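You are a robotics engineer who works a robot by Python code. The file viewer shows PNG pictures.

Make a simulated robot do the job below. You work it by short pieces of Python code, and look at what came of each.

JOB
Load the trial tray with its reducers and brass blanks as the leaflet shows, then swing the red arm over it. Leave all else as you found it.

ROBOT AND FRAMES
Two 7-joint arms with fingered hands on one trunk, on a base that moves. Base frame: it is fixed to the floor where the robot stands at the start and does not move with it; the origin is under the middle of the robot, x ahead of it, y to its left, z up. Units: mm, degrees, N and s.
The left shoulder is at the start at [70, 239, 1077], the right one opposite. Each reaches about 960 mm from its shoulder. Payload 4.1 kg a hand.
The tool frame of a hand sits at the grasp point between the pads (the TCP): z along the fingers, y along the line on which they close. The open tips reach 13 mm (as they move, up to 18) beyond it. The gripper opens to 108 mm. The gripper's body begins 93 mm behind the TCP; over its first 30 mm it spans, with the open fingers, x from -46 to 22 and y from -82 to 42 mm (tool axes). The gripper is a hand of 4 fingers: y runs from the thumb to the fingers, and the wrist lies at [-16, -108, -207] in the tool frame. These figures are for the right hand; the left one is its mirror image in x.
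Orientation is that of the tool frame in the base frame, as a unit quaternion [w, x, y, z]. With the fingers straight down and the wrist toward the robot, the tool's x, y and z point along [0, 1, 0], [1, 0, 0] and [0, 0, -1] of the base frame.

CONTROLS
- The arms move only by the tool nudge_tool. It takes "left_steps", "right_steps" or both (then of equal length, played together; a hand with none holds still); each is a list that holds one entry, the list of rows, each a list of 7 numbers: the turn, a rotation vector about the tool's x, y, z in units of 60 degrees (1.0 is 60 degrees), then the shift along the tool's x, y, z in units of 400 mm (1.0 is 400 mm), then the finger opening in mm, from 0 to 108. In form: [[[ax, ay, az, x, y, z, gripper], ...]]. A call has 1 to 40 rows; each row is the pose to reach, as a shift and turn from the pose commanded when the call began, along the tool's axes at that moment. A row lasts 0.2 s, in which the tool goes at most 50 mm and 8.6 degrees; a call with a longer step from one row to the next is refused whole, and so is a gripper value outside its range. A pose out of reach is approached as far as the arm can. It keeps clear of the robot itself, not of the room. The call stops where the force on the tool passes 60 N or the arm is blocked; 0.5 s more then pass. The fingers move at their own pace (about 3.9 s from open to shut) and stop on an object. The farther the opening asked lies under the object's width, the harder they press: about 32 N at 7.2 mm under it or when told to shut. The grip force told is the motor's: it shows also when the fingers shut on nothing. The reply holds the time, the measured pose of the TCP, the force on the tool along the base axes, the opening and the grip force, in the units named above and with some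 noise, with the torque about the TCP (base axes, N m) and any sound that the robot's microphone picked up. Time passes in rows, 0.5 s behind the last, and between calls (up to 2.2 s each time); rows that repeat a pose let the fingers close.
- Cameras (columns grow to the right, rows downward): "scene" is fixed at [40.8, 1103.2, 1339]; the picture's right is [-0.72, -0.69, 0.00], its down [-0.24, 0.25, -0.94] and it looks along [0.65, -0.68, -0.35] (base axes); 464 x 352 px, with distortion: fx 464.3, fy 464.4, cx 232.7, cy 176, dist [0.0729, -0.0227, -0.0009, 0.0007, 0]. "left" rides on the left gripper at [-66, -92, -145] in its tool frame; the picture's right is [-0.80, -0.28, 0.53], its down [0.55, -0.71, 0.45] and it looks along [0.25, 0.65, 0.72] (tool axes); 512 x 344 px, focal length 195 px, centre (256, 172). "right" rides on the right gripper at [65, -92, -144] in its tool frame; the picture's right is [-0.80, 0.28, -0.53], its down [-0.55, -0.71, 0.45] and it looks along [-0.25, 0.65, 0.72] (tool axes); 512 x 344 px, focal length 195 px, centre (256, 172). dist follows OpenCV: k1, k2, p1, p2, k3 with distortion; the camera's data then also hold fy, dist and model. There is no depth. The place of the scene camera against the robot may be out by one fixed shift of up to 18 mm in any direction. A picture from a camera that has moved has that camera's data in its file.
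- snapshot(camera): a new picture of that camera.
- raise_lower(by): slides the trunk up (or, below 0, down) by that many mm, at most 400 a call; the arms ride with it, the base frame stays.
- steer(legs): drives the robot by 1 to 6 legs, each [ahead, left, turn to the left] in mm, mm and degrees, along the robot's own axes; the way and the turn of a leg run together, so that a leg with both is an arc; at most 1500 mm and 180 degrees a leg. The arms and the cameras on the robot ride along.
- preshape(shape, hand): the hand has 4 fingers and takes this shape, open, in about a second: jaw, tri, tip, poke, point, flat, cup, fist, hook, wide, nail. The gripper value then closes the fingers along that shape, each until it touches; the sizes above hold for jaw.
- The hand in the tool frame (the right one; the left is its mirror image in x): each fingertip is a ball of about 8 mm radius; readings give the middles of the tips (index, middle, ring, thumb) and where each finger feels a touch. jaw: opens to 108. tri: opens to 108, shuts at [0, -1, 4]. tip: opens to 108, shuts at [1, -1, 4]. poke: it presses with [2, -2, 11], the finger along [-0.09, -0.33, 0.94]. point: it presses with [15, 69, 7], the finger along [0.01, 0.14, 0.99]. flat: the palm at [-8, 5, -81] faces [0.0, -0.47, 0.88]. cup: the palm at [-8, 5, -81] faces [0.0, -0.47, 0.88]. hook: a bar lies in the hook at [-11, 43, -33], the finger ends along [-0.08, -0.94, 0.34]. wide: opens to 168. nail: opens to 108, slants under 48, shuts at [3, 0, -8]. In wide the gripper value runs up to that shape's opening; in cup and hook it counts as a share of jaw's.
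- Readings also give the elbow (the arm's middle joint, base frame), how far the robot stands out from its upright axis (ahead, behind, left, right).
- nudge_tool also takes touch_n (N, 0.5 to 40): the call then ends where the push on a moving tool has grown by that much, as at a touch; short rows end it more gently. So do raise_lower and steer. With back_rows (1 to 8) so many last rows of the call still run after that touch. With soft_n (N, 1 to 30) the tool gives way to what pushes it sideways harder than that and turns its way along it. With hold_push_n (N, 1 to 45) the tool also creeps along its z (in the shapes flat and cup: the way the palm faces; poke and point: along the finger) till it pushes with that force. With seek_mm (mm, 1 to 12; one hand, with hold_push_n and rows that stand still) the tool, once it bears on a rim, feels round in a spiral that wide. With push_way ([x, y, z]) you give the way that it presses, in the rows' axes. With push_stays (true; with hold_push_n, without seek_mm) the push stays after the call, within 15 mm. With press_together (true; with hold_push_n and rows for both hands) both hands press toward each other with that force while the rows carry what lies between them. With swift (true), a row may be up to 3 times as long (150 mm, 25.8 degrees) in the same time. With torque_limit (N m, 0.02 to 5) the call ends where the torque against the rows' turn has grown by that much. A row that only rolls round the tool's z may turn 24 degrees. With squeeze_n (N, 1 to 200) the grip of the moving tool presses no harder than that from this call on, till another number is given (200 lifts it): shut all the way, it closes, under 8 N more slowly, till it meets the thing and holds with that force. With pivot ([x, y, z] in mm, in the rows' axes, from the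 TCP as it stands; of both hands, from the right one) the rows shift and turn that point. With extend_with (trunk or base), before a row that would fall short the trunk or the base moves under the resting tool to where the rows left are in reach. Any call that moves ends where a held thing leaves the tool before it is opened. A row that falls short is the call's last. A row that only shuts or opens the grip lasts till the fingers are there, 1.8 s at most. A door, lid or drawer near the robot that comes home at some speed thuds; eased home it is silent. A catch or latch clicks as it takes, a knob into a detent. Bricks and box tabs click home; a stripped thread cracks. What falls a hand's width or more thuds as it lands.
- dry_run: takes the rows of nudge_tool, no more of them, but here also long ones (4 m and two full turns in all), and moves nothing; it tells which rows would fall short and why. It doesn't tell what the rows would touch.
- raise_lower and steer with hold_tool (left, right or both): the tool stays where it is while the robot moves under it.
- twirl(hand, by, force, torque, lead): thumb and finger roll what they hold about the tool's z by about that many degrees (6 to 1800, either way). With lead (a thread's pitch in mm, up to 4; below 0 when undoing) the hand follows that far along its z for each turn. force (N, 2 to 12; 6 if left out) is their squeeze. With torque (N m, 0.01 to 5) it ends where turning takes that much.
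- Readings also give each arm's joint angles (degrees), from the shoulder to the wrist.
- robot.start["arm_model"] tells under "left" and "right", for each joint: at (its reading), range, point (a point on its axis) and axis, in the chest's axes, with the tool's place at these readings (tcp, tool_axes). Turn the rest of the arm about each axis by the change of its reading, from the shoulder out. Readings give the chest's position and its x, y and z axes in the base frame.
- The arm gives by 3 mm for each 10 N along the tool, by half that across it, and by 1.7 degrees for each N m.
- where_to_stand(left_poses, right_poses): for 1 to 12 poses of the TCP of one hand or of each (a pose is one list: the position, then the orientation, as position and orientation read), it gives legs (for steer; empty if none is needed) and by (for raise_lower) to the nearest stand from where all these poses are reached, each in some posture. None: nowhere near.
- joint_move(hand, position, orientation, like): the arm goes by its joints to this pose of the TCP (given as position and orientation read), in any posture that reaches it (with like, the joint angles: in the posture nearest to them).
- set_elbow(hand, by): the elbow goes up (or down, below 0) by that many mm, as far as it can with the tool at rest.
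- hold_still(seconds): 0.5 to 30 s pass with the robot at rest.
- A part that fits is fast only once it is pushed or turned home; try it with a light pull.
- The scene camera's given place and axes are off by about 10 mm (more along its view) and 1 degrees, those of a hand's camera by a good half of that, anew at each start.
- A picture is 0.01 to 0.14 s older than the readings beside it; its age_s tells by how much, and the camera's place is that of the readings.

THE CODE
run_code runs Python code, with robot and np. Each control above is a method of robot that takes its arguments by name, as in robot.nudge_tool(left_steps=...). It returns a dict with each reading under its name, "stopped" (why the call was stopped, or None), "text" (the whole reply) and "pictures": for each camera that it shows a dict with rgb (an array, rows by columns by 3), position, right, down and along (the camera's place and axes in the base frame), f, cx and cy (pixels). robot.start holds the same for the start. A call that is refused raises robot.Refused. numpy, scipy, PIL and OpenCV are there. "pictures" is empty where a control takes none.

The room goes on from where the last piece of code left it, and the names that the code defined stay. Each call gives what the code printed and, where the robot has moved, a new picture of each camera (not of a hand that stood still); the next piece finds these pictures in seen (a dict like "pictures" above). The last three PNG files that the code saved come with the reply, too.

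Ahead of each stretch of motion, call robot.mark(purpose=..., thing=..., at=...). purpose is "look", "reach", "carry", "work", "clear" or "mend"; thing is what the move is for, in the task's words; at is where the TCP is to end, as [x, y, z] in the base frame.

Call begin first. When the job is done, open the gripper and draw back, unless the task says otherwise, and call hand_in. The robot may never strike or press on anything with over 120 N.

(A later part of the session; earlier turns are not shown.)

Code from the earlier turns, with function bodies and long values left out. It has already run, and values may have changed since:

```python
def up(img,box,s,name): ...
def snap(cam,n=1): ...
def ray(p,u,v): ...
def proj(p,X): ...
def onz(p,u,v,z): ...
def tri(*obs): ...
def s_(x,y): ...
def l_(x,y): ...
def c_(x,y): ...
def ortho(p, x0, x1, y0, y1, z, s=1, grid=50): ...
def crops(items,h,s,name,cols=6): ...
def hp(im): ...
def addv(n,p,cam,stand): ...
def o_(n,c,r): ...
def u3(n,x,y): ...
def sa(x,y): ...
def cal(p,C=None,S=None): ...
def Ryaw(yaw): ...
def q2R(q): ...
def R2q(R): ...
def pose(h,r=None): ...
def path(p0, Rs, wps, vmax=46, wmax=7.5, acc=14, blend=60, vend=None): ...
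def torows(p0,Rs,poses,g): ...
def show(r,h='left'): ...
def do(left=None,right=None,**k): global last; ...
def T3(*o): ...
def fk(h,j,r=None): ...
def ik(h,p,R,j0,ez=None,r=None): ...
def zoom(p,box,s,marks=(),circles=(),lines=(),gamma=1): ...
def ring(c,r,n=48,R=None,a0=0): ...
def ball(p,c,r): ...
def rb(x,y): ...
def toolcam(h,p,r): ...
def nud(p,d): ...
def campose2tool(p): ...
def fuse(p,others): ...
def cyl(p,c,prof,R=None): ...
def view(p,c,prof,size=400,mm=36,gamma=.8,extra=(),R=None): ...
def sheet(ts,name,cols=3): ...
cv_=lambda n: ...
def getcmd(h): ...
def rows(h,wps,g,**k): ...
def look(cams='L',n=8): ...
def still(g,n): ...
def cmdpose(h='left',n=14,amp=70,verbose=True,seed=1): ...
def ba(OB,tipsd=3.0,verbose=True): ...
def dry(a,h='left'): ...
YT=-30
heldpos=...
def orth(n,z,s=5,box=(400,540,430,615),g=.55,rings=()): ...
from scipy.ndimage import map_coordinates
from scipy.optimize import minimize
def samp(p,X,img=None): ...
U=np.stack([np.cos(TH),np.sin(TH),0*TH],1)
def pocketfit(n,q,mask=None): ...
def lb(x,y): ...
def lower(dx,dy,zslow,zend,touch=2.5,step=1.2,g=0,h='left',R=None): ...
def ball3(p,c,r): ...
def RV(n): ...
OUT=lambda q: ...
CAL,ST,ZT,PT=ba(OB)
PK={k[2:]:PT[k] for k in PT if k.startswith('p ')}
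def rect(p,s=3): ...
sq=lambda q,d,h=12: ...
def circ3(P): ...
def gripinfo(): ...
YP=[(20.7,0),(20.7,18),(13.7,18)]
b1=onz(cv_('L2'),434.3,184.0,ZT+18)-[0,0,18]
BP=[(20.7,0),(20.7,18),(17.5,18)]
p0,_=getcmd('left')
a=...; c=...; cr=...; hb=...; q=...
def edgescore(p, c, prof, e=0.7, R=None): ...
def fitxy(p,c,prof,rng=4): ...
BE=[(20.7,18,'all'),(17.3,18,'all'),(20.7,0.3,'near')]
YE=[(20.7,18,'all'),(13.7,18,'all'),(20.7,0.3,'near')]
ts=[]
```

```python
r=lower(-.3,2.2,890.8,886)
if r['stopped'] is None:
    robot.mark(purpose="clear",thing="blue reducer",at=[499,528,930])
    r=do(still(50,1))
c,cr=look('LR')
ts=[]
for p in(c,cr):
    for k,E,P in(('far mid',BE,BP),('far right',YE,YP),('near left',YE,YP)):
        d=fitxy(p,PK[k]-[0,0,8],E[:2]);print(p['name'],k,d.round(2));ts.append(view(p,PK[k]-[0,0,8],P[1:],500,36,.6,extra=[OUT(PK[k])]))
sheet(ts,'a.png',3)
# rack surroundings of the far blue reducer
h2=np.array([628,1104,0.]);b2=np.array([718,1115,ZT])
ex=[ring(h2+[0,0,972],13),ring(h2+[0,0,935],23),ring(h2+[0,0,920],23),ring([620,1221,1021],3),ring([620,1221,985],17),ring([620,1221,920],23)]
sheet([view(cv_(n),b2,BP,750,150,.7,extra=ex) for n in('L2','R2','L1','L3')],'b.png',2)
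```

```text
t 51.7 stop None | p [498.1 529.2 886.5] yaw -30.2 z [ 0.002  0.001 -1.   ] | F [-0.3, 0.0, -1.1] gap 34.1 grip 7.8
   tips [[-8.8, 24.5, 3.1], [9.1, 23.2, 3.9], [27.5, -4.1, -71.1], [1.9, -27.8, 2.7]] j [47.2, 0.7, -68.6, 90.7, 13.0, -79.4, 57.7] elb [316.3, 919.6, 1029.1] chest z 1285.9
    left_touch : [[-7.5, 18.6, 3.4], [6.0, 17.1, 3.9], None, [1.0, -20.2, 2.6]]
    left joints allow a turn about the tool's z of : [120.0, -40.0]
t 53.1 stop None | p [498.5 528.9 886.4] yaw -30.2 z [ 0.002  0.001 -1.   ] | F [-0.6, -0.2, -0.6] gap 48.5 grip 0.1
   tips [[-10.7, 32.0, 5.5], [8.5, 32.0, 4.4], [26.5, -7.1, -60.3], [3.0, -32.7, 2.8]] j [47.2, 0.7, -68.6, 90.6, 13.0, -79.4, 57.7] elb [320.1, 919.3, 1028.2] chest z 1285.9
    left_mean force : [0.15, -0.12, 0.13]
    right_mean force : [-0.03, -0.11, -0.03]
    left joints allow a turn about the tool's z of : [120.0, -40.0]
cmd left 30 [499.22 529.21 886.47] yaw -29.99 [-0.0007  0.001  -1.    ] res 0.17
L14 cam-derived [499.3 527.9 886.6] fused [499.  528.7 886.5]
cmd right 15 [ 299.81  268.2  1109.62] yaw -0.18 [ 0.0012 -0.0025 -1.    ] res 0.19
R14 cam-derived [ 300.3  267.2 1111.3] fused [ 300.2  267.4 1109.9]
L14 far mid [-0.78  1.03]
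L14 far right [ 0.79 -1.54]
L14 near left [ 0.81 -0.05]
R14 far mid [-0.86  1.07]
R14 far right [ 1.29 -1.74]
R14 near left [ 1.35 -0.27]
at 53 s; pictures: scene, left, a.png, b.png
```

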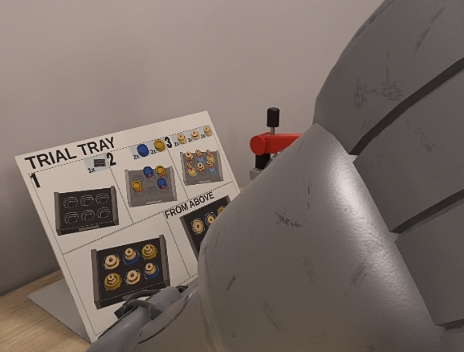

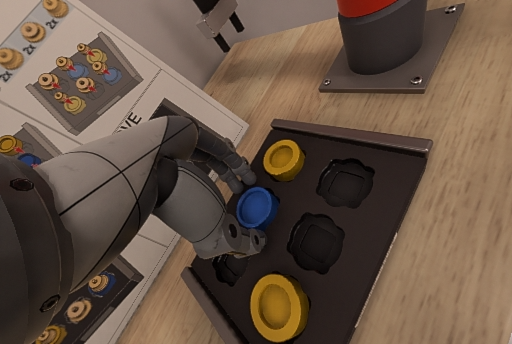

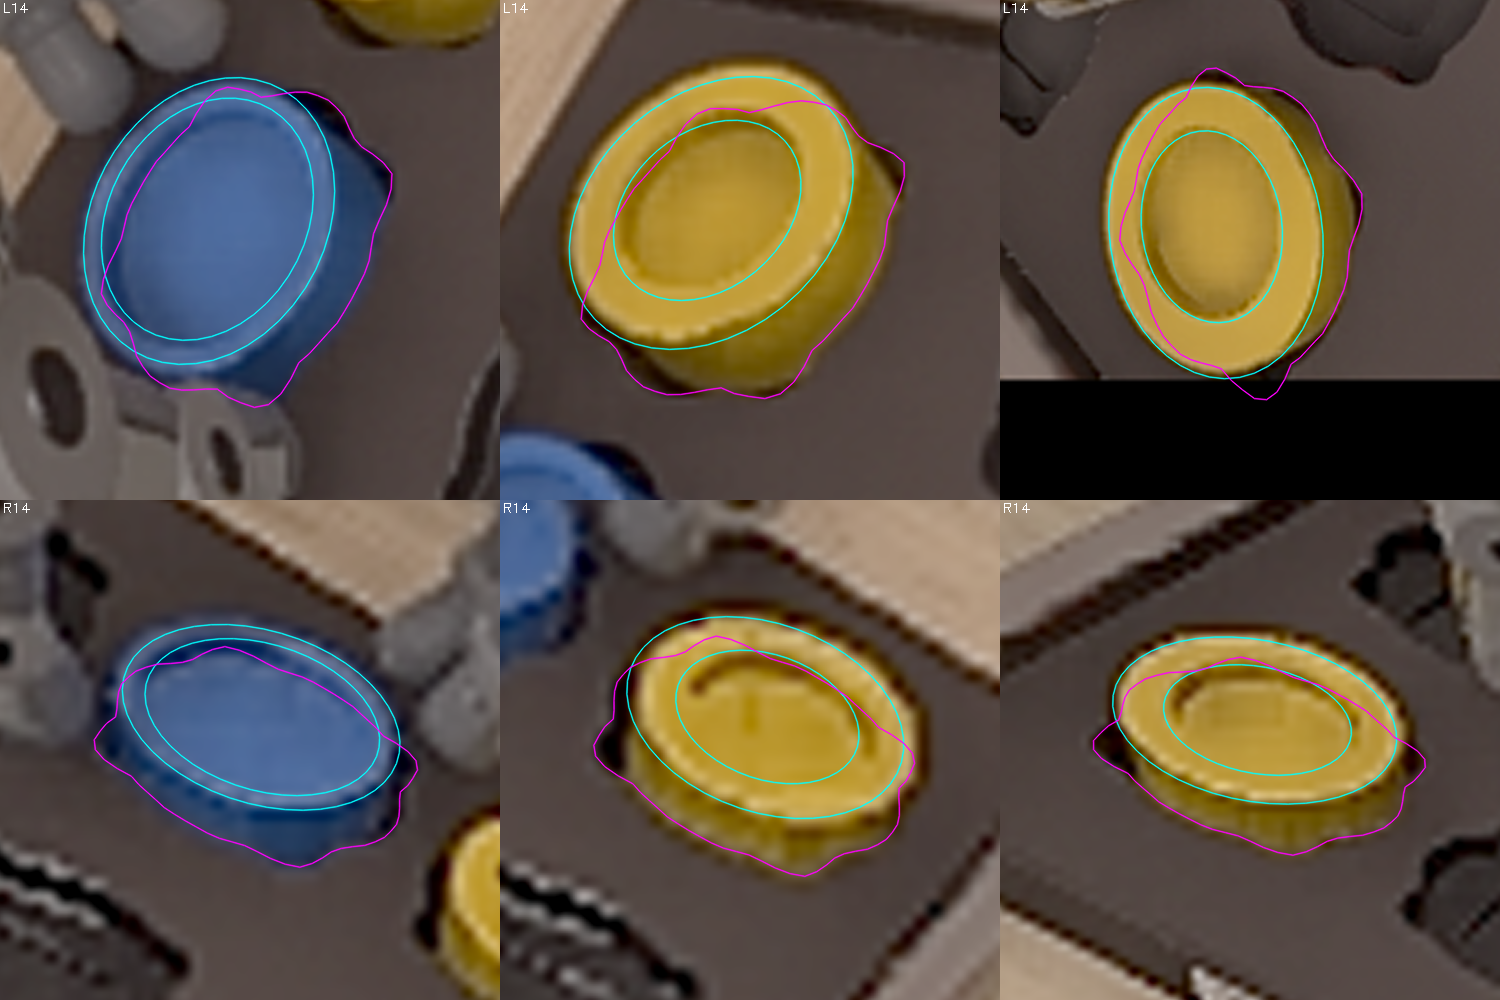

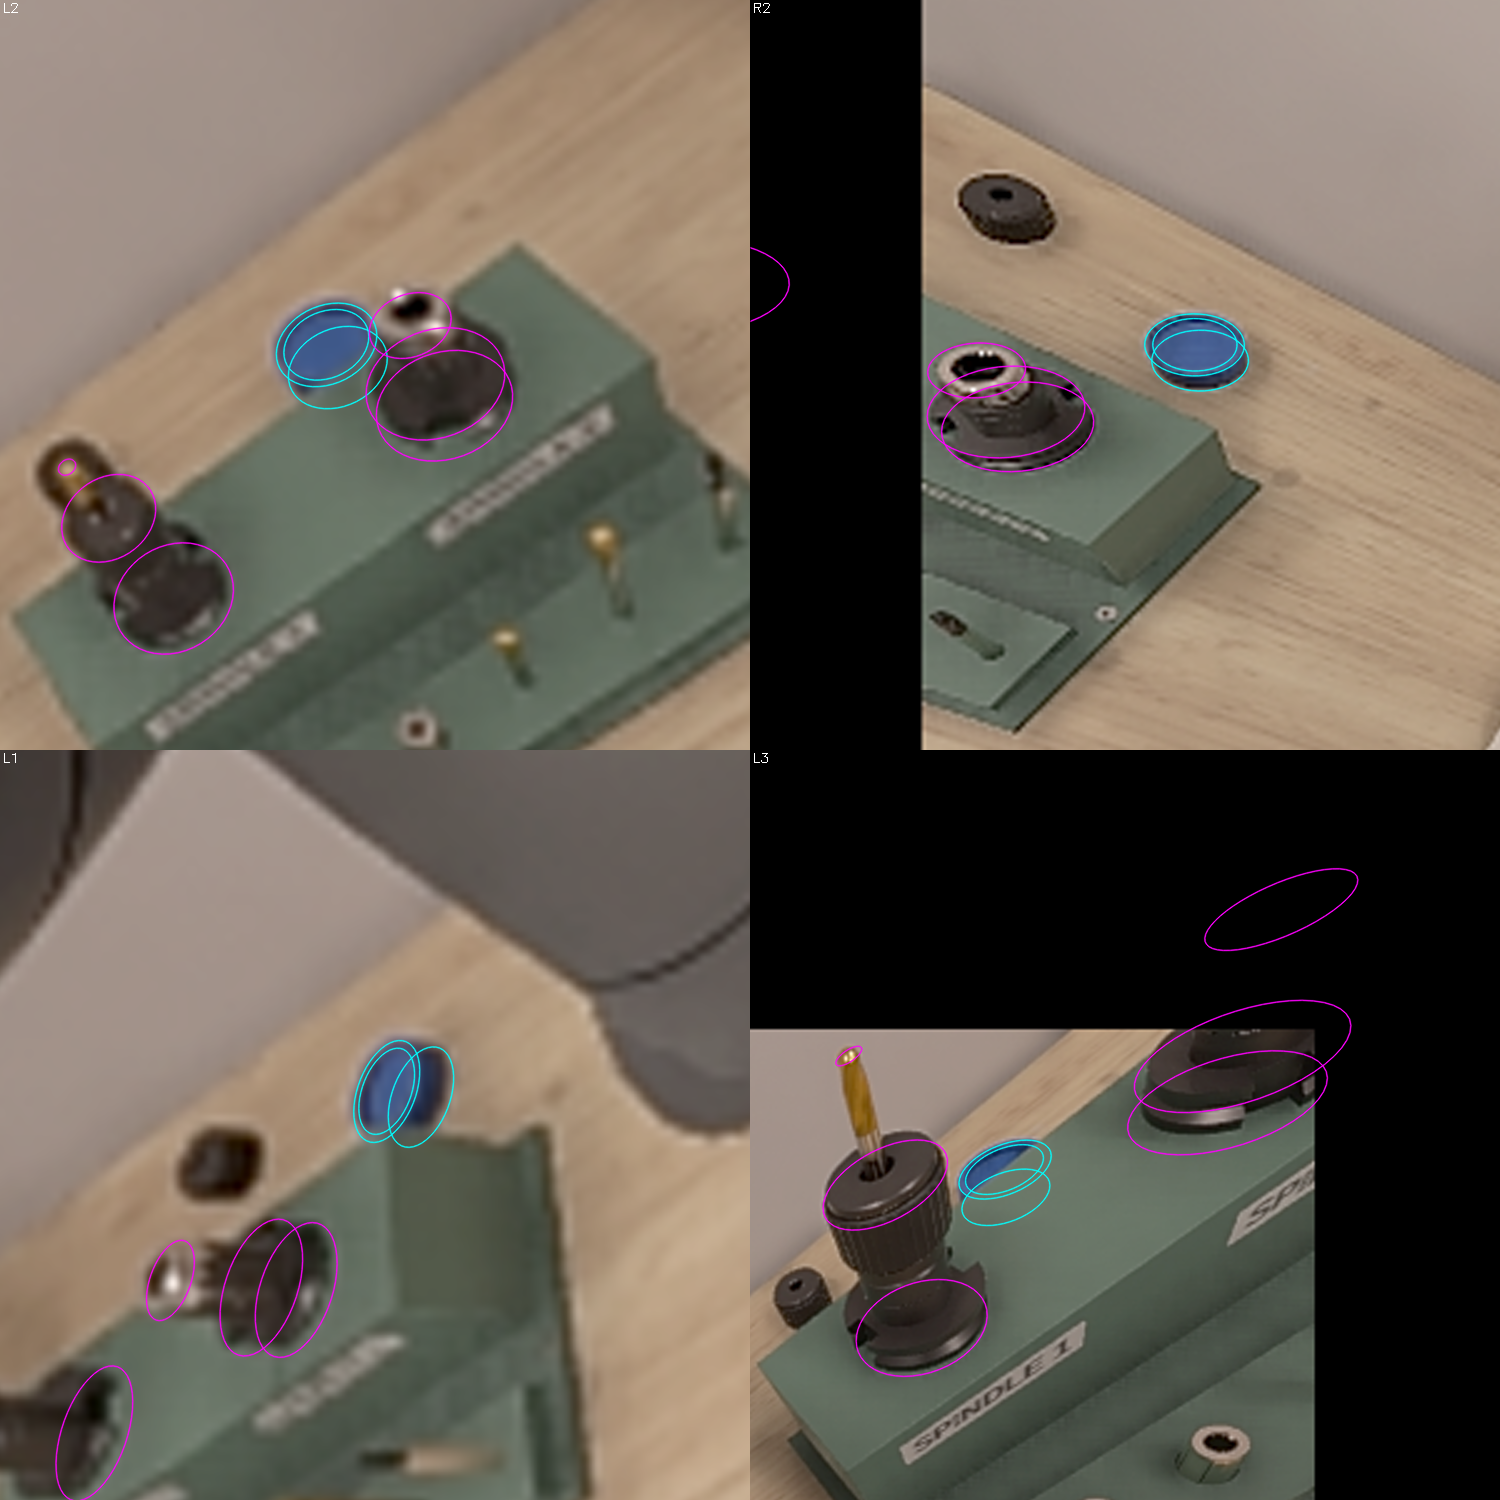

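```python
robot.mark(purpose="reach",thing="second blue reducer",at=[718.5,1115.5,868])
p0,_=getcmd('left');YB=65
a=rows('left',[([p0[0],p0[1],950],YT),([505,850,1000],0),([610,1030,1045],35),([718.5,1115.5,1035],YB),([718.5,1115.5,925],YB)],55,blend=40)
for x in a[:2]: x[6]=50.
if dry(a):
    r=do(a);c,=look('L')
    d=fitxy(c,b2,BE);print(b2[:2]+d)
    sheet([view(c,b2+[*d,0],BP,700,36,.6),view(c,b2,[],700,120,.6,extra=ex)],'a.png',2);up(c['rgb'],(0,0,512,344),3,'b.png')
```

```text
23 every row is in reach
t 58.1 stop None | p [ 715.8 1116.4  926.2] yaw 65.4 z [-0.004 -0.001 -1.   ] | F [0.2, -0.4, -0.3] gap 53.4 grip 0.1
   tips [[-10.2, 34.8, 5.6], [9.8, 34.8, 4.7], [26.9, -7.4, -58.6], [3.5, -34.5, 3.3]] j [47.2, 34.9, -40.9, 73.2, 18.5, -98.0, 95.2] elb [337.0, 1142.3, 1098.8] chest z 1284.4
    left joints allow a turn about the tool's z of : [140.0, -50.0]
cmd left 30 [ 718.05 1115.26  925.56] yaw 65.00 [ 0.0013  0.0005 -1.    ] res 0.19
L15 cam-derived [ 716.5 1116.9  924.8] fused [ 716.8 1116.2  925.5]
[ 715.5021758  1117.71300433]
at 58 s; pictures: scene, left, a.png, b.png
```

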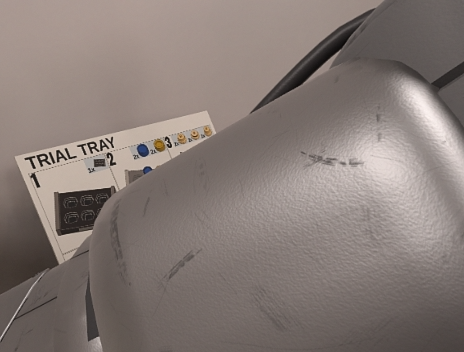

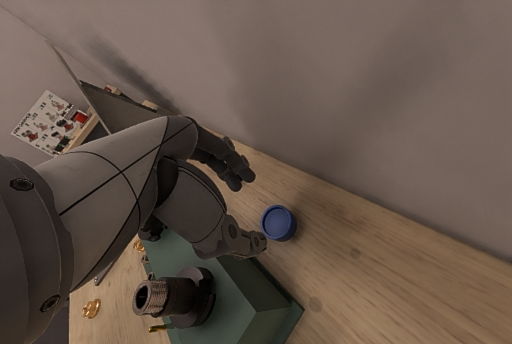

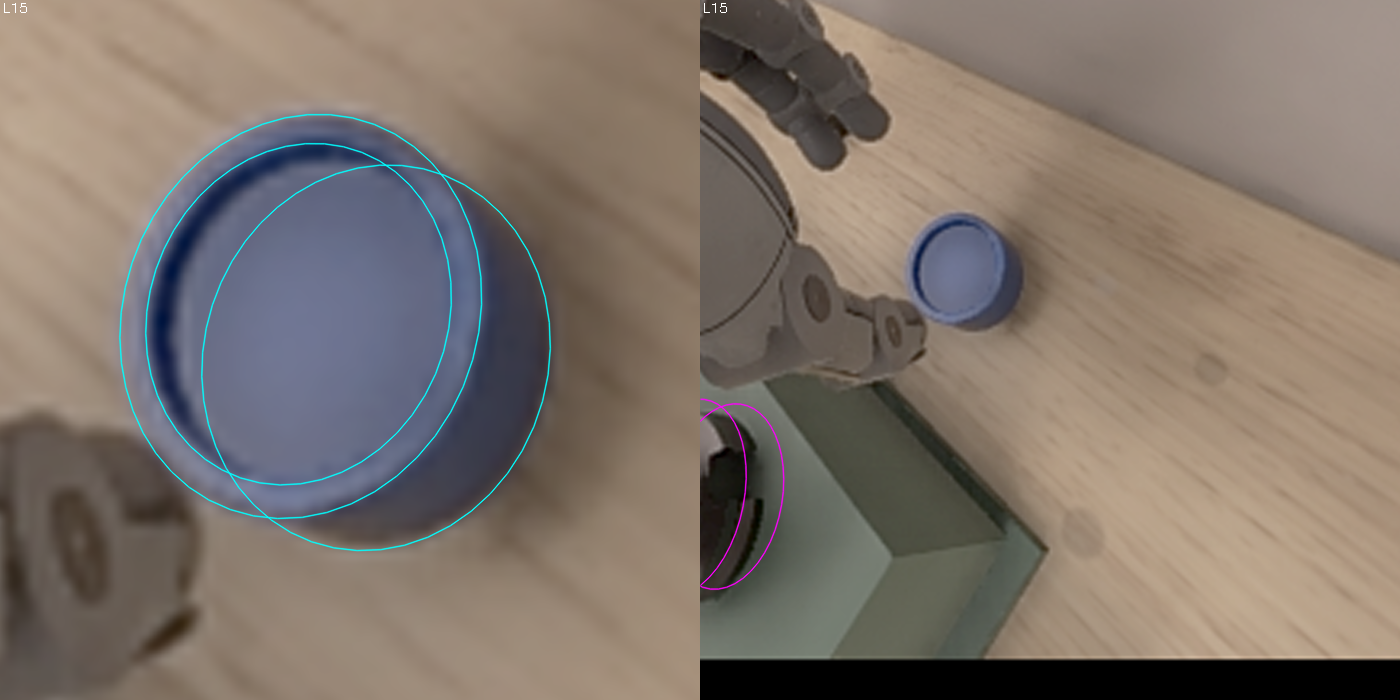

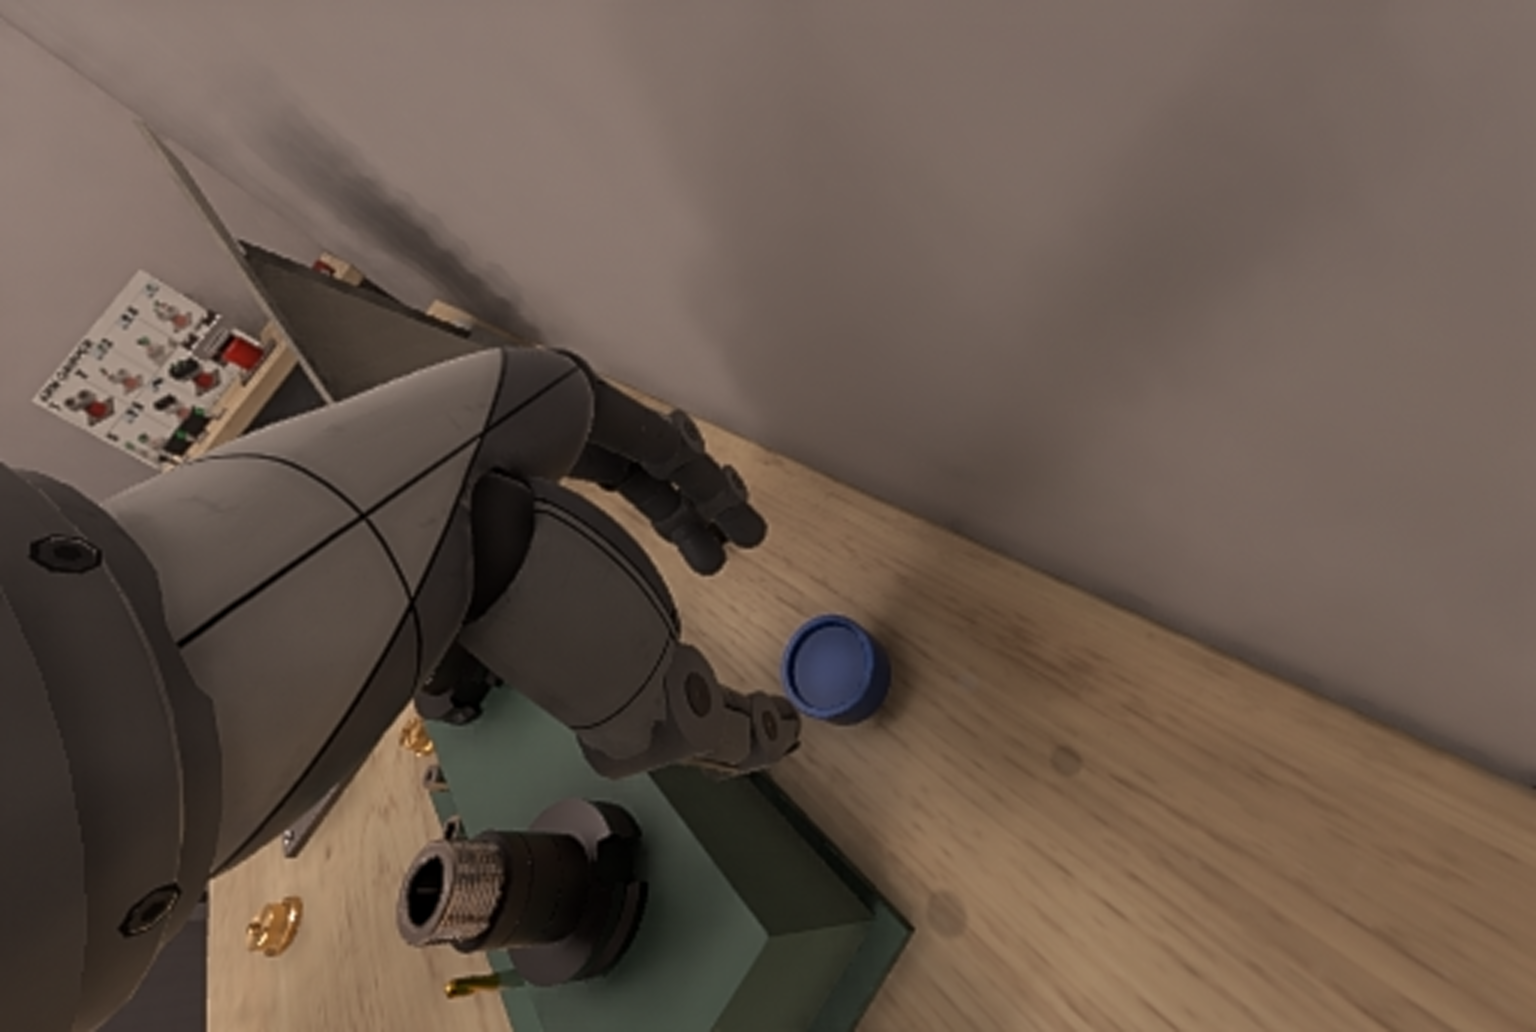

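```python
r=do(rows('left',[([717.2,1116.4,868],YB)],55,acc=8),touch_n=4)
if r['stopped'] is None:
    r=do(still(0,1),squeeze_n=8)
    if gripinfo():
        zg=getcmd('left')[0][2]-ZT
        q=PK['near right'];robot.mark(purpose="carry",thing="second blue reducer",at=[float(q[0]),float(q[1]),886])
        tg=q[:2]+[-.5,1.2]
        a=rows('left',[([717.2,1116.4,1040],YB),([610,1030,1050],35),([505,850,1000],0),([*tg,945],YT),([*tg,897],YT)],0,blend=35,acc=12)
        if dry(a):
            r=do(a);gripinfo();c,cr=look('LR');hb=heldpos(c,zg,(.5,.5));print(hb,q);ts=[]
            for p in(c,cr):
                d=fitxy(p,[*q[:2],hb[2]],BE);print(p['name'],'part',d.round(2),'pockets',[pocketfit(p['name'],PK[k])[0].round(2) for k in('near mid','far left')])
                ts.append(view(p,[*(q[:2]+d),hb[2]],BP,700,50,.6,extra=[OUT(x) for x in PK.values()]))
            sheet(ts,'a.png',2)
```

```text
t 61.0 stop None | p [ 716.3 1116.1  868.5] yaw 65.3 z [-0.004  0.001 -1.   ] | F [-0.5, -0.4, -0.1] gap 53.4 grip 0.1
   tips [[-10.2, 34.8, 5.6], [9.8, 34.8, 4.7], [26.9, -7.4, -58.6], [3.5, -34.5, 3.3]] j [45.1, 32.0, -42.7, 66.5, 16.1, -90.9, 96.7] elb [332.4, 1126.7, 1077.2] chest z 1284.4
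    left joints allow a turn about the tool's z of : [130.0, -40.0]
t 62.7 stop None | p [ 716.4 1116.   868.7] yaw 65.3 z [-0.004  0.001 -1.   ] | F [0.0, -1.0, -0.2] gap 33.6 grip 7.7
   tips [[-9.5, 23.9, 3.6], [10.3, 24.0, 3.6], [26.5, -7.5, -64.3], [1.4, -26.6, 2.7]] j [45.1, 32.0, -42.7, 66.5, 16.1, -90.9, 96.7] elb [332.4, 1126.7, 1077.2] chest z 1284.4
    left_mean force : [0.17, 0.12, 0.17]
    left_touch : [[-6.7, 19.3, 3.7], [7.0, 18.1, 4.0], None, [2.7, -21.5, 4.0]]
    right_mean force : [-0.03, 0.05, -0.08]
    left joints allow a turn about the tool's z of : [130.0, -40.0]
tip circle (array([ 0.5, -0.4]), np.float64(26.3))
touch circle (array([-1.6, -1. ]), np.float64(20.9))
cmd left 29 [ 716.86 1116.47  867.75] yaw 65.01 [-0.0009 -0.0008 -1.    ] res 0.19
26 every row is in reach
t 68.4 stop None | p [439.3 466.4 897.4] yaw -29.9 z [-0.002  0.003 -1.   ] | F [0.8, -0.6, 0.4] gap 32.2 grip 7.9
   tips [[-10.0, 23.4, 5.3], [9.8, 23.4, 5.1], [27.0, -5.8, -70.9], [1.4, -26.6, 2.7]] j [65.7, -1.4, -87.4, 91.4, 24.9, -77.8, 83.5] elb [373.0, 878.5, 1116.9] chest z 1287.5
    left_touch : [[-6.7, 17.7, 5.0], [7.0, 18.0, 3.5], None, [1.9, -21.1, 3.6]]
    left joints allow a turn about the tool's z of : [70.0, -40.0]
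tip circle (array([-0.1, -0.6]), np.float64(26.0))
touch circle (array([ 0.6, -1. ]), np.float64(20.1))
cmd left 30 [439.14 466.67 896.59] yaw -29.97 [ 0.001   0.0002 -1.    ] res 0.21
L16 cam-derived [439.6 466.1 897. ] fused [439.3 466.4 897. ]
cmd right 15 [ 299.81  268.2  1109.62] yaw -0.18 [ 0.0012 -0.0025 -1.    ] res 0.19
R16 cam-derived [ 300.2  266.9 1111.3] fused [ 300.2  267.2 1109.9]
[440.01979468 466.61625741 879.74315482] [439.14489652 465.55050011 872.08297998]
L16 part [1.61 1.36] pockets [array([-0.59, -0.47]), array([-1.48, -1.01])]
R16 part [2.31 2.05] pockets [array([-0.5 , -0.39]), array([0.47, 0.63])]
at 68 s; pictures: scene, left, a.png
```

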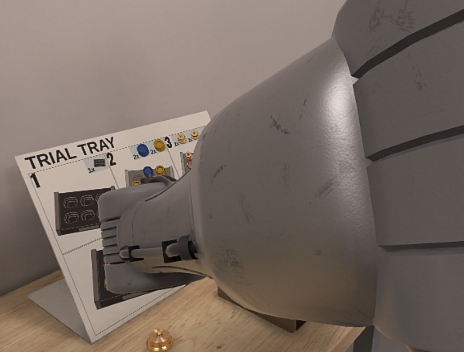

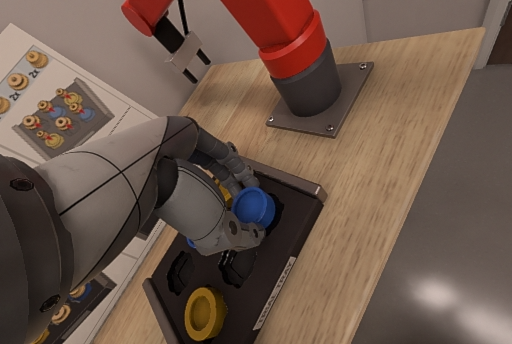

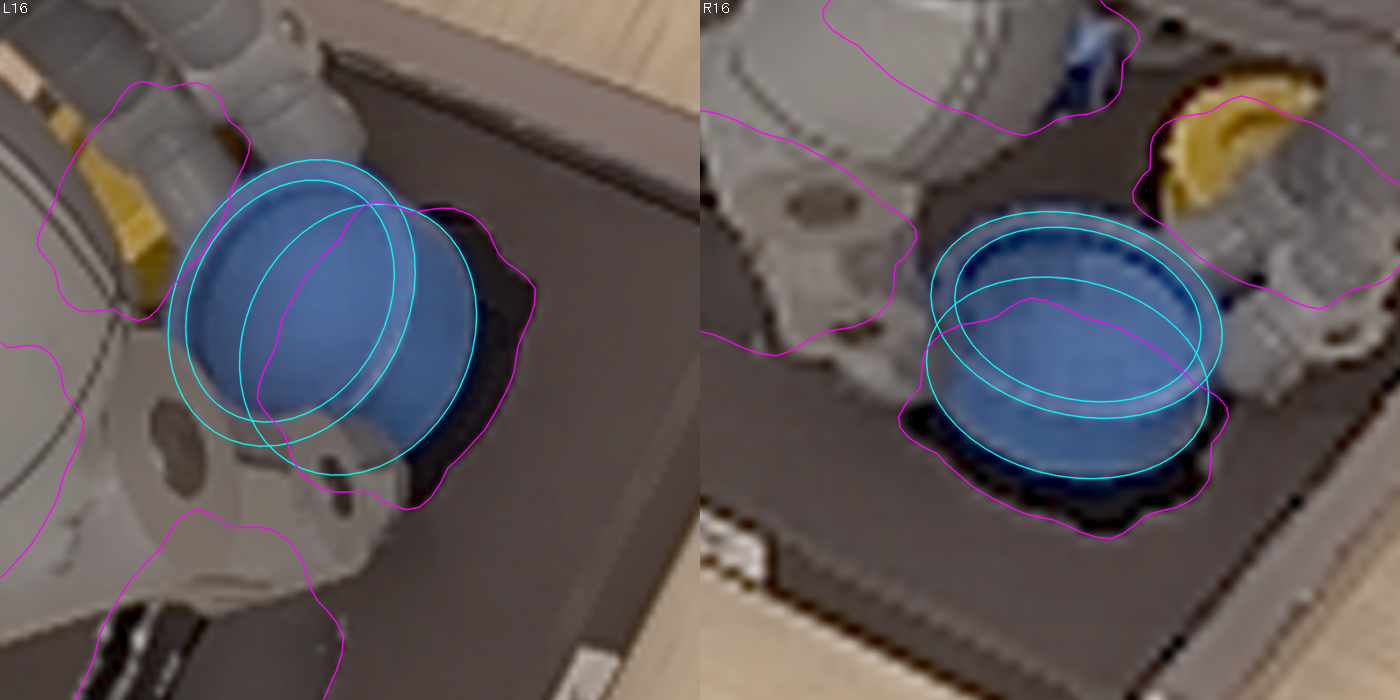

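```python
r=lower(-.9,-1.3,890.8,886)
if r['stopped'] is None:
    robot.mark(purpose="clear",thing="second blue reducer",at=[438,465,940])
    r=do(still(48,1))
c,cr=look('LR')
ts=[]
for p in(c,cr):
    d=fitxy(p,q-[0,0,8],BE[:2]);print(p['name'],d.round(2));ts.append(view(p,q-[0,0,8],BP[1:],500,36,.6,extra=[OUT(q)]))
sheet(ts,'a.png',2)
Lg1=np.array([512.9,779.3,ZT]);Md1=np.array([493.3,902.8,ZT])
LP=[(20,0),(20,5),(15.5,5),(15.5,16),(2.5,21)];MP=[(16,0),(16,5),(12.5,5),(12.5,15),(2.5,20)];SP=[(12.5,0),(12.5,5),(10,5),(10,15),(2,19)]
print(T3(u3('L3',985,873),u3('L4',944,921)),T3(u3('L3',759,921),u3('L4',637,978)))
Sm1=onz(cv_('L4'),*u3('L4',944,921)[1:],ZT+15)-[0,0,15];Sm2=onz(cv_('L4'),*u3('L4',637,978)[1:],ZT+15)-[0,0,15];print(Sm1,Sm2)
it=[('S0',Lg1,LP),('L9',Lg1,LP),('L11',Lg1,LP),('L12',Lg1,LP),('L12',Md1,MP),('L0',Md1,MP),('R2',Md1,MP),('L2',Md1,MP),('L3',Sm1,SP),('L4',Sm1,SP),('L3',Sm2,SP),('L4',Sm2,SP)]
sheet([view(cv_(n),x,P,390,28,.9) for n,x,P in it],'b.png',4);sheet([view(cv_(n),x,[],390,28,.9) for n,x,P in it],'c.png',4)
```

```text
t 70.1 stop None | p [438.1 465.1 885.6] yaw -29.9 z [-0.004  0.002 -1.   ] | F [-0.6, 0.8, -0.6] gap 32.8 grip 8.1
   tips [[-10.0, 23.4, 5.3], [9.8, 23.4, 5.1], [27.0, -5.8, -70.9], [1.4, -26.6, 2.7]] j [67.9, -1.3, -90.8, 90.6, 26.1, -75.3, 87.0] elb [380.2, 873.4, 1128.1] chest z 1285.9
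    left_touch : [[-6.8, 18.4, 5.3], [7.1, 17.1, 3.8], None, [1.8, -21.3, 3.0]]
    left joints allow a turn about the tool's z of : [60.0, -40.0]
t 71.5 stop None | p [438.  465.1 885.8] yaw -29.9 z [-0.004  0.002 -1.   ] | F [0.4, 0.3, 0.1] gap 48.4 grip 0.0
   tips [[-9.2, 32.3, 4.1], [10.1, 32.0, 3.4], [26.5, -6.7, -60.8], [3.5, -32.2, 3.3]] j [67.9, -1.3, -90.8, 90.7, 26.1, -75.3, 87.0] elb [380.2, 873.4, 1128.1] chest z 1285.9
    left_mean force : [0.03, 0.23, -0.11]
    right_mean force : [0.0, -0.28, 0.12]
    left joints allow a turn about the tool's z of : [60.0, -40.0]
cmd left 29 [438.15 465.15 885.94] yaw -29.98 [ 0.0008  0.0009 -1.    ] res 0.17
L17 cam-derived [438.3 464.6 886.1] fused [438.2 465.  886. ]
cmd right 15 [ 299.81  268.2  1109.62] yaw -0.18 [ 0.0012 -0.0025 -1.    ] res 0.19
R17 cam-derived [ 300.3  267.1 1111.3] fused [ 300.2  267.3 1109.9]
L17 [0.39 0.73]
R17 [1.2  1.46]
(array([ 506.8, 1331.4,  861.1]), [0.4, 0.4]) (array([ 520.9, 1414.2,  866.8]), [0.2, 0.2])
[ 506.19284526 1329.82194172  850.49615715] [ 520.88998358 1415.33690002  850.49615715]
at 72 s; pictures: scene, left, a.png, b.png, c.png
```

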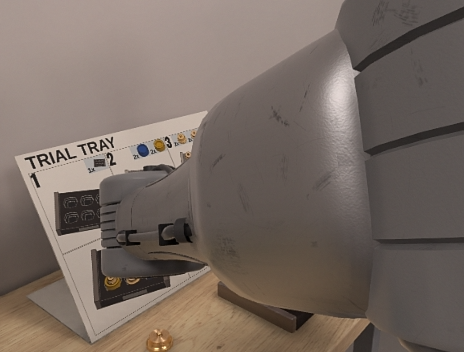

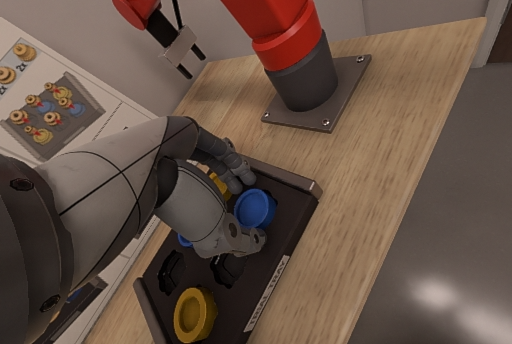

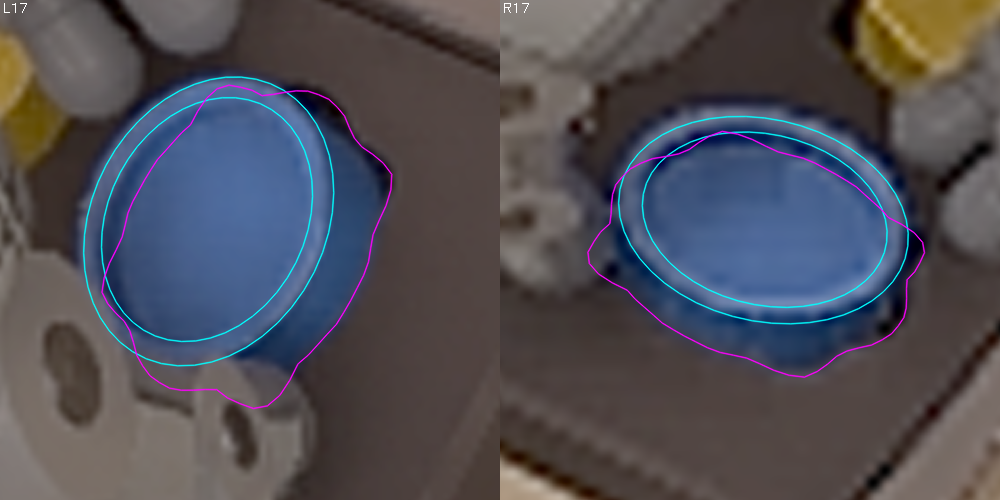

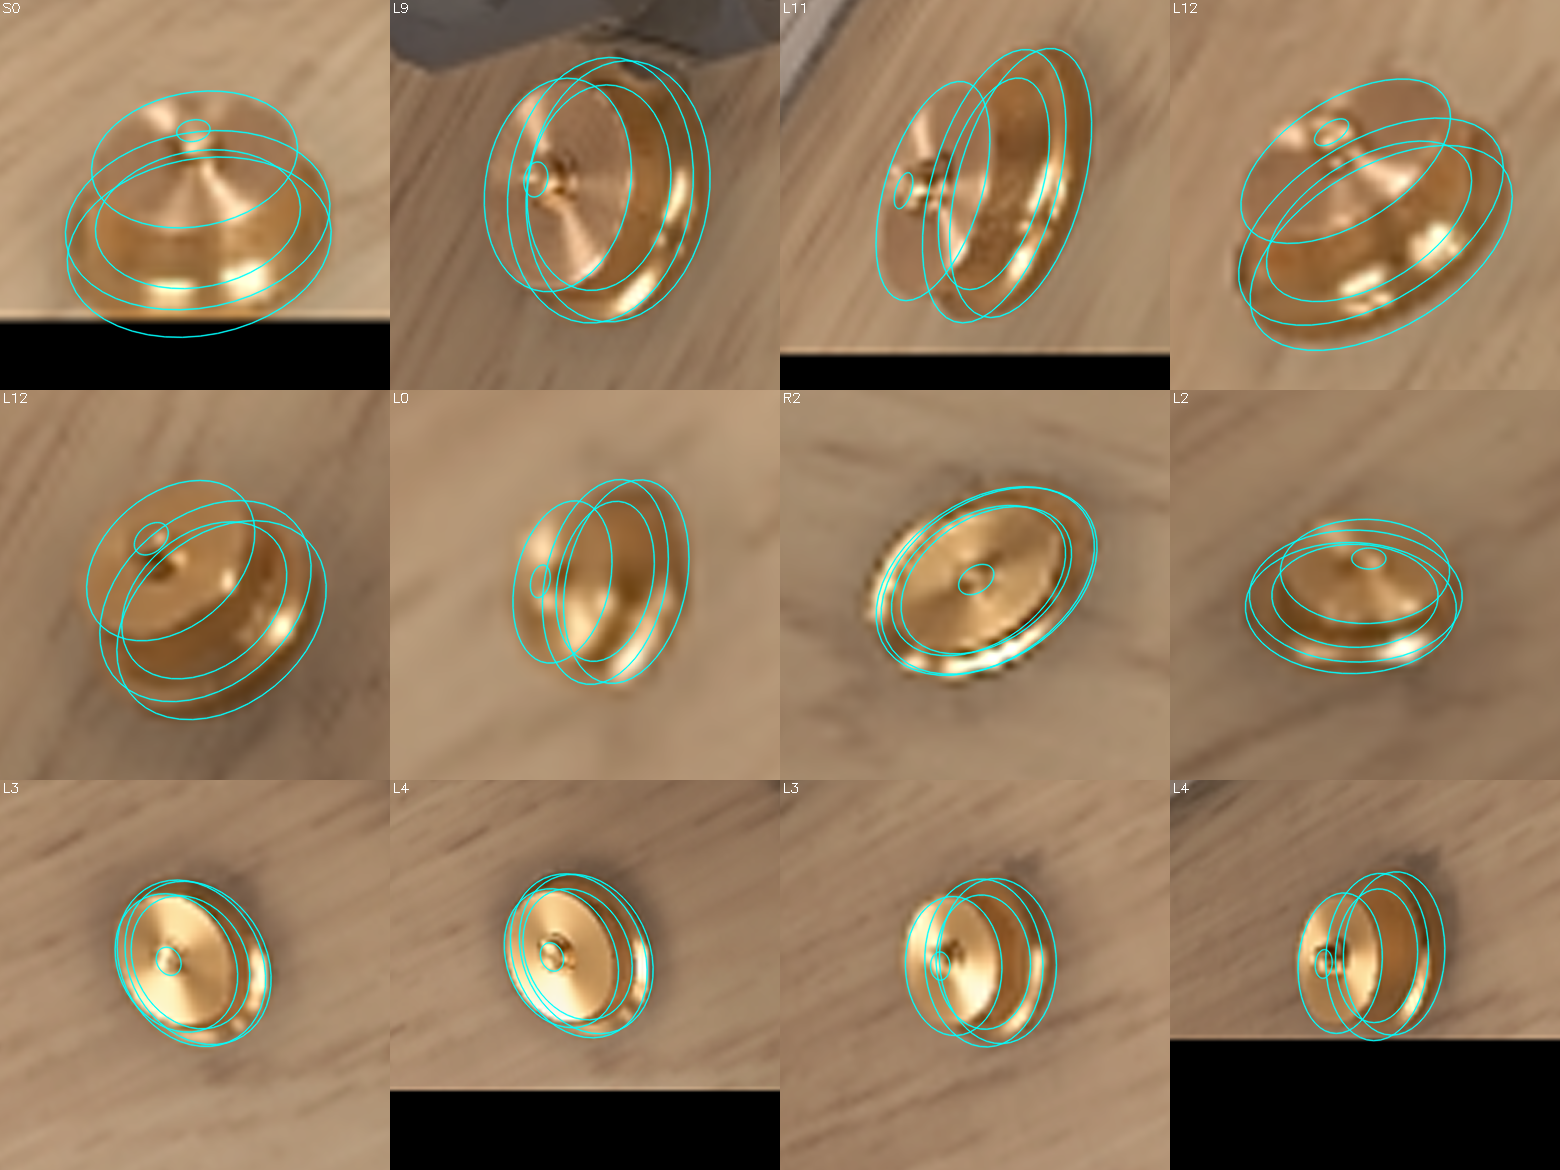

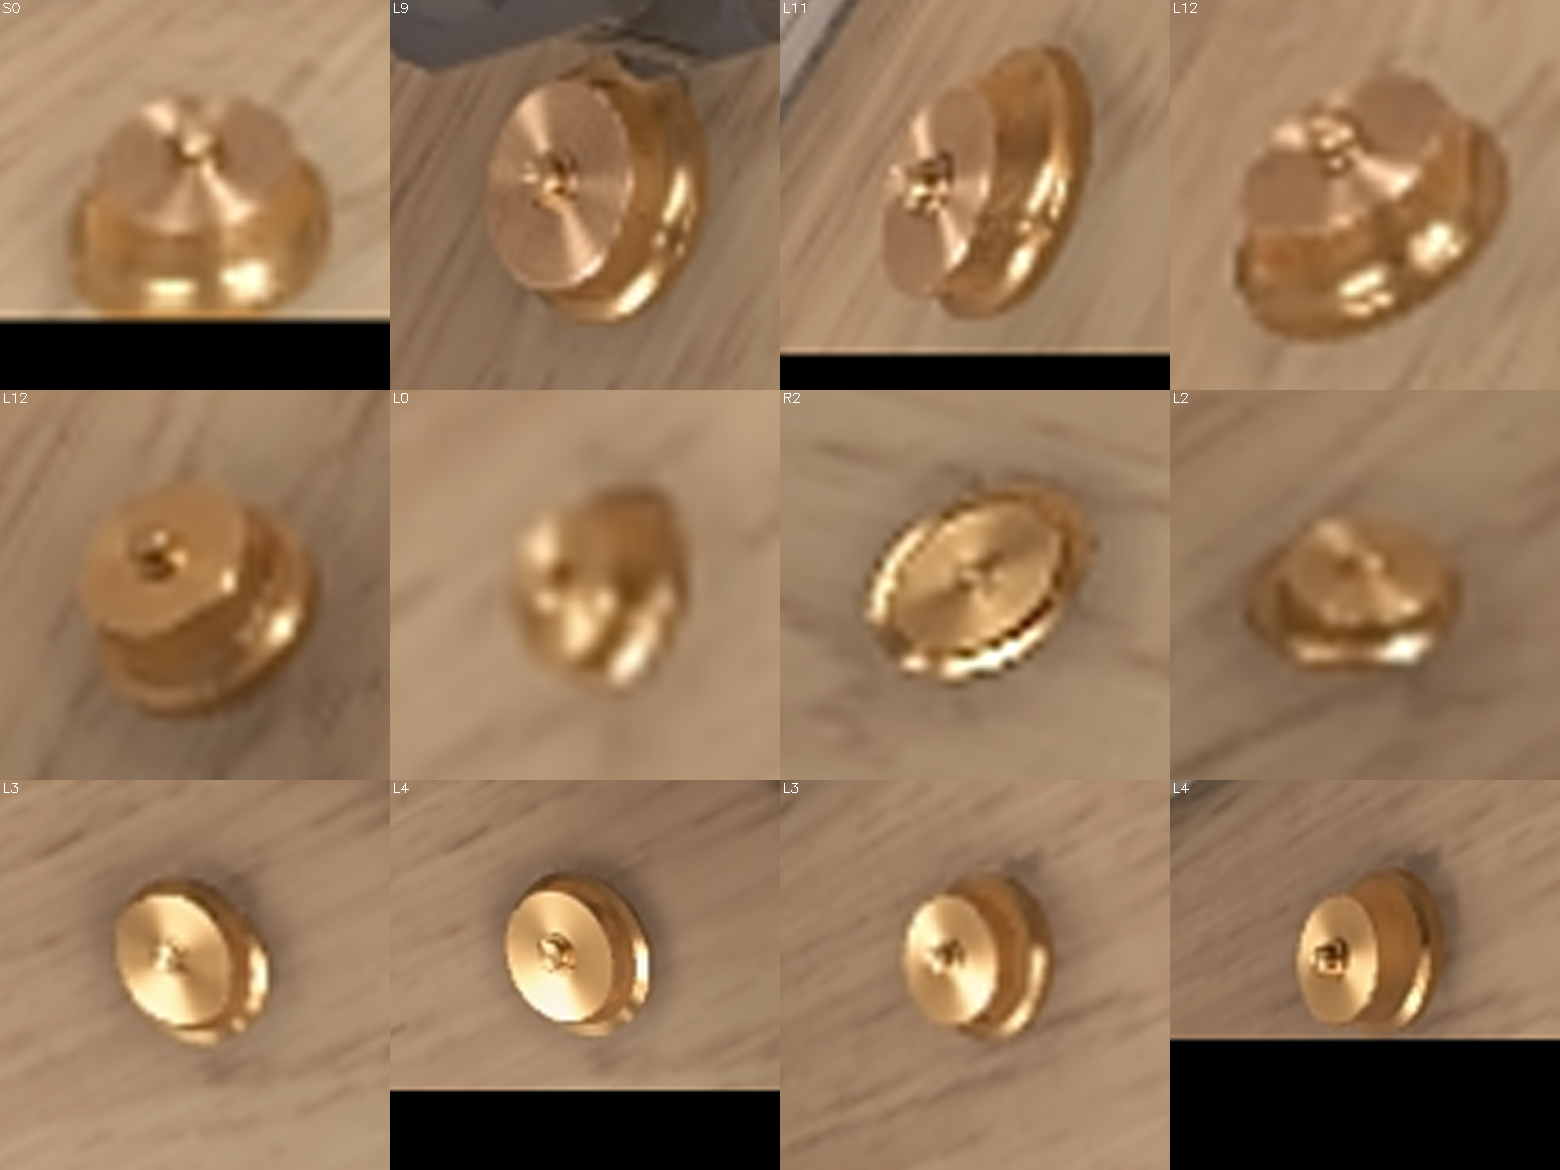

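```python
LP=[(20,0),(20,4.5),(15.3,15.7)];MP=[(16,0),(16,4.5),(12.5,15.2)];SP=[(12.3,0),(12.3,4.5),(9.7,15)]
LE=[(20,.5,'near'),(15.3,15.7,'all')];ME=[(16,.5,'near'),(12.5,15.2,'all')];SE=[(12.3,.5,'near'),(9.7,15,'all')]
robot.mark(purpose="reach",thing="large brass blank",at=[513,779.3,866])
p0,_=getcmd('left')
a=rows('left',[([p0[0],p0[1],945],YT),([513,779.3,940],YT),([513,779.3,893],YT)],48,blend=35)
if dry(a):
    r=do(a);c,cr,cs=look('LRS')
    d=fitxy(c,Lg1,LE);print(d,Lg1[:2]+d)
    sheet([view(c,Lg1+[*d,0],LP,500,30,.9)]+[view(p,PK[k]-[0,0,8],BP[1:],500,36,.6,extra=[OUT(PK[k])]) for p in(c,cr) for k in('near right','far mid')],'a.png',3)
    for k,E in(('far mid',BE),('near right',BE),('far right',YE),('near left',YE)): print(k,fitxy(cr,PK[k]-[0,0,8],E[:2]).round(2))
```

```text
13 every row is in reach
t 74.5 stop None | p [513.2 780.5 893.1] yaw -29.9 z [ 0.  0. -1.] | F [-1.2, 0.2, -0.2] gap 48.4 grip 0.1
   tips [[-9.2, 32.3, 4.1], [10.1, 32.0, 3.4], [26.7, -6.9, -60.4], [3.5, -32.2, 3.3]] j [57.5, 44.5, -87.2, 119.5, 21.9, -61.6, 74.7] elb [351.2, 1175.7, 1158.6] chest z 1285.6
    left joints allow a turn about the tool's z of : [50.0, -100.0]
cmd left 30 [513.04 779.22 892.76] yaw -29.98 [-0.0004  0.0001 -1.    ] res 0.17
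L18 cam-derived [514.7 780.5 892.3] fused [513.7 780.1 892.7]
cmd right 15 [ 299.81  268.2  1109.62] yaw -0.18 [ 0.0012 -0.0025 -1.    ] res 0.19
R18 cam-derived [ 300.2  267.6 1111.5] fused [ 300.2  267.4 1110.2]
[-0.80484218 -0.07557741] [512.09515782 779.22442259]
far mid [-0.13  1.1 ]
near right [1.4 1.1]
far right [ 1.44 -1.67]
near left [1.73 0.02]
at 75 s; pictures: scene, left, a.png
```

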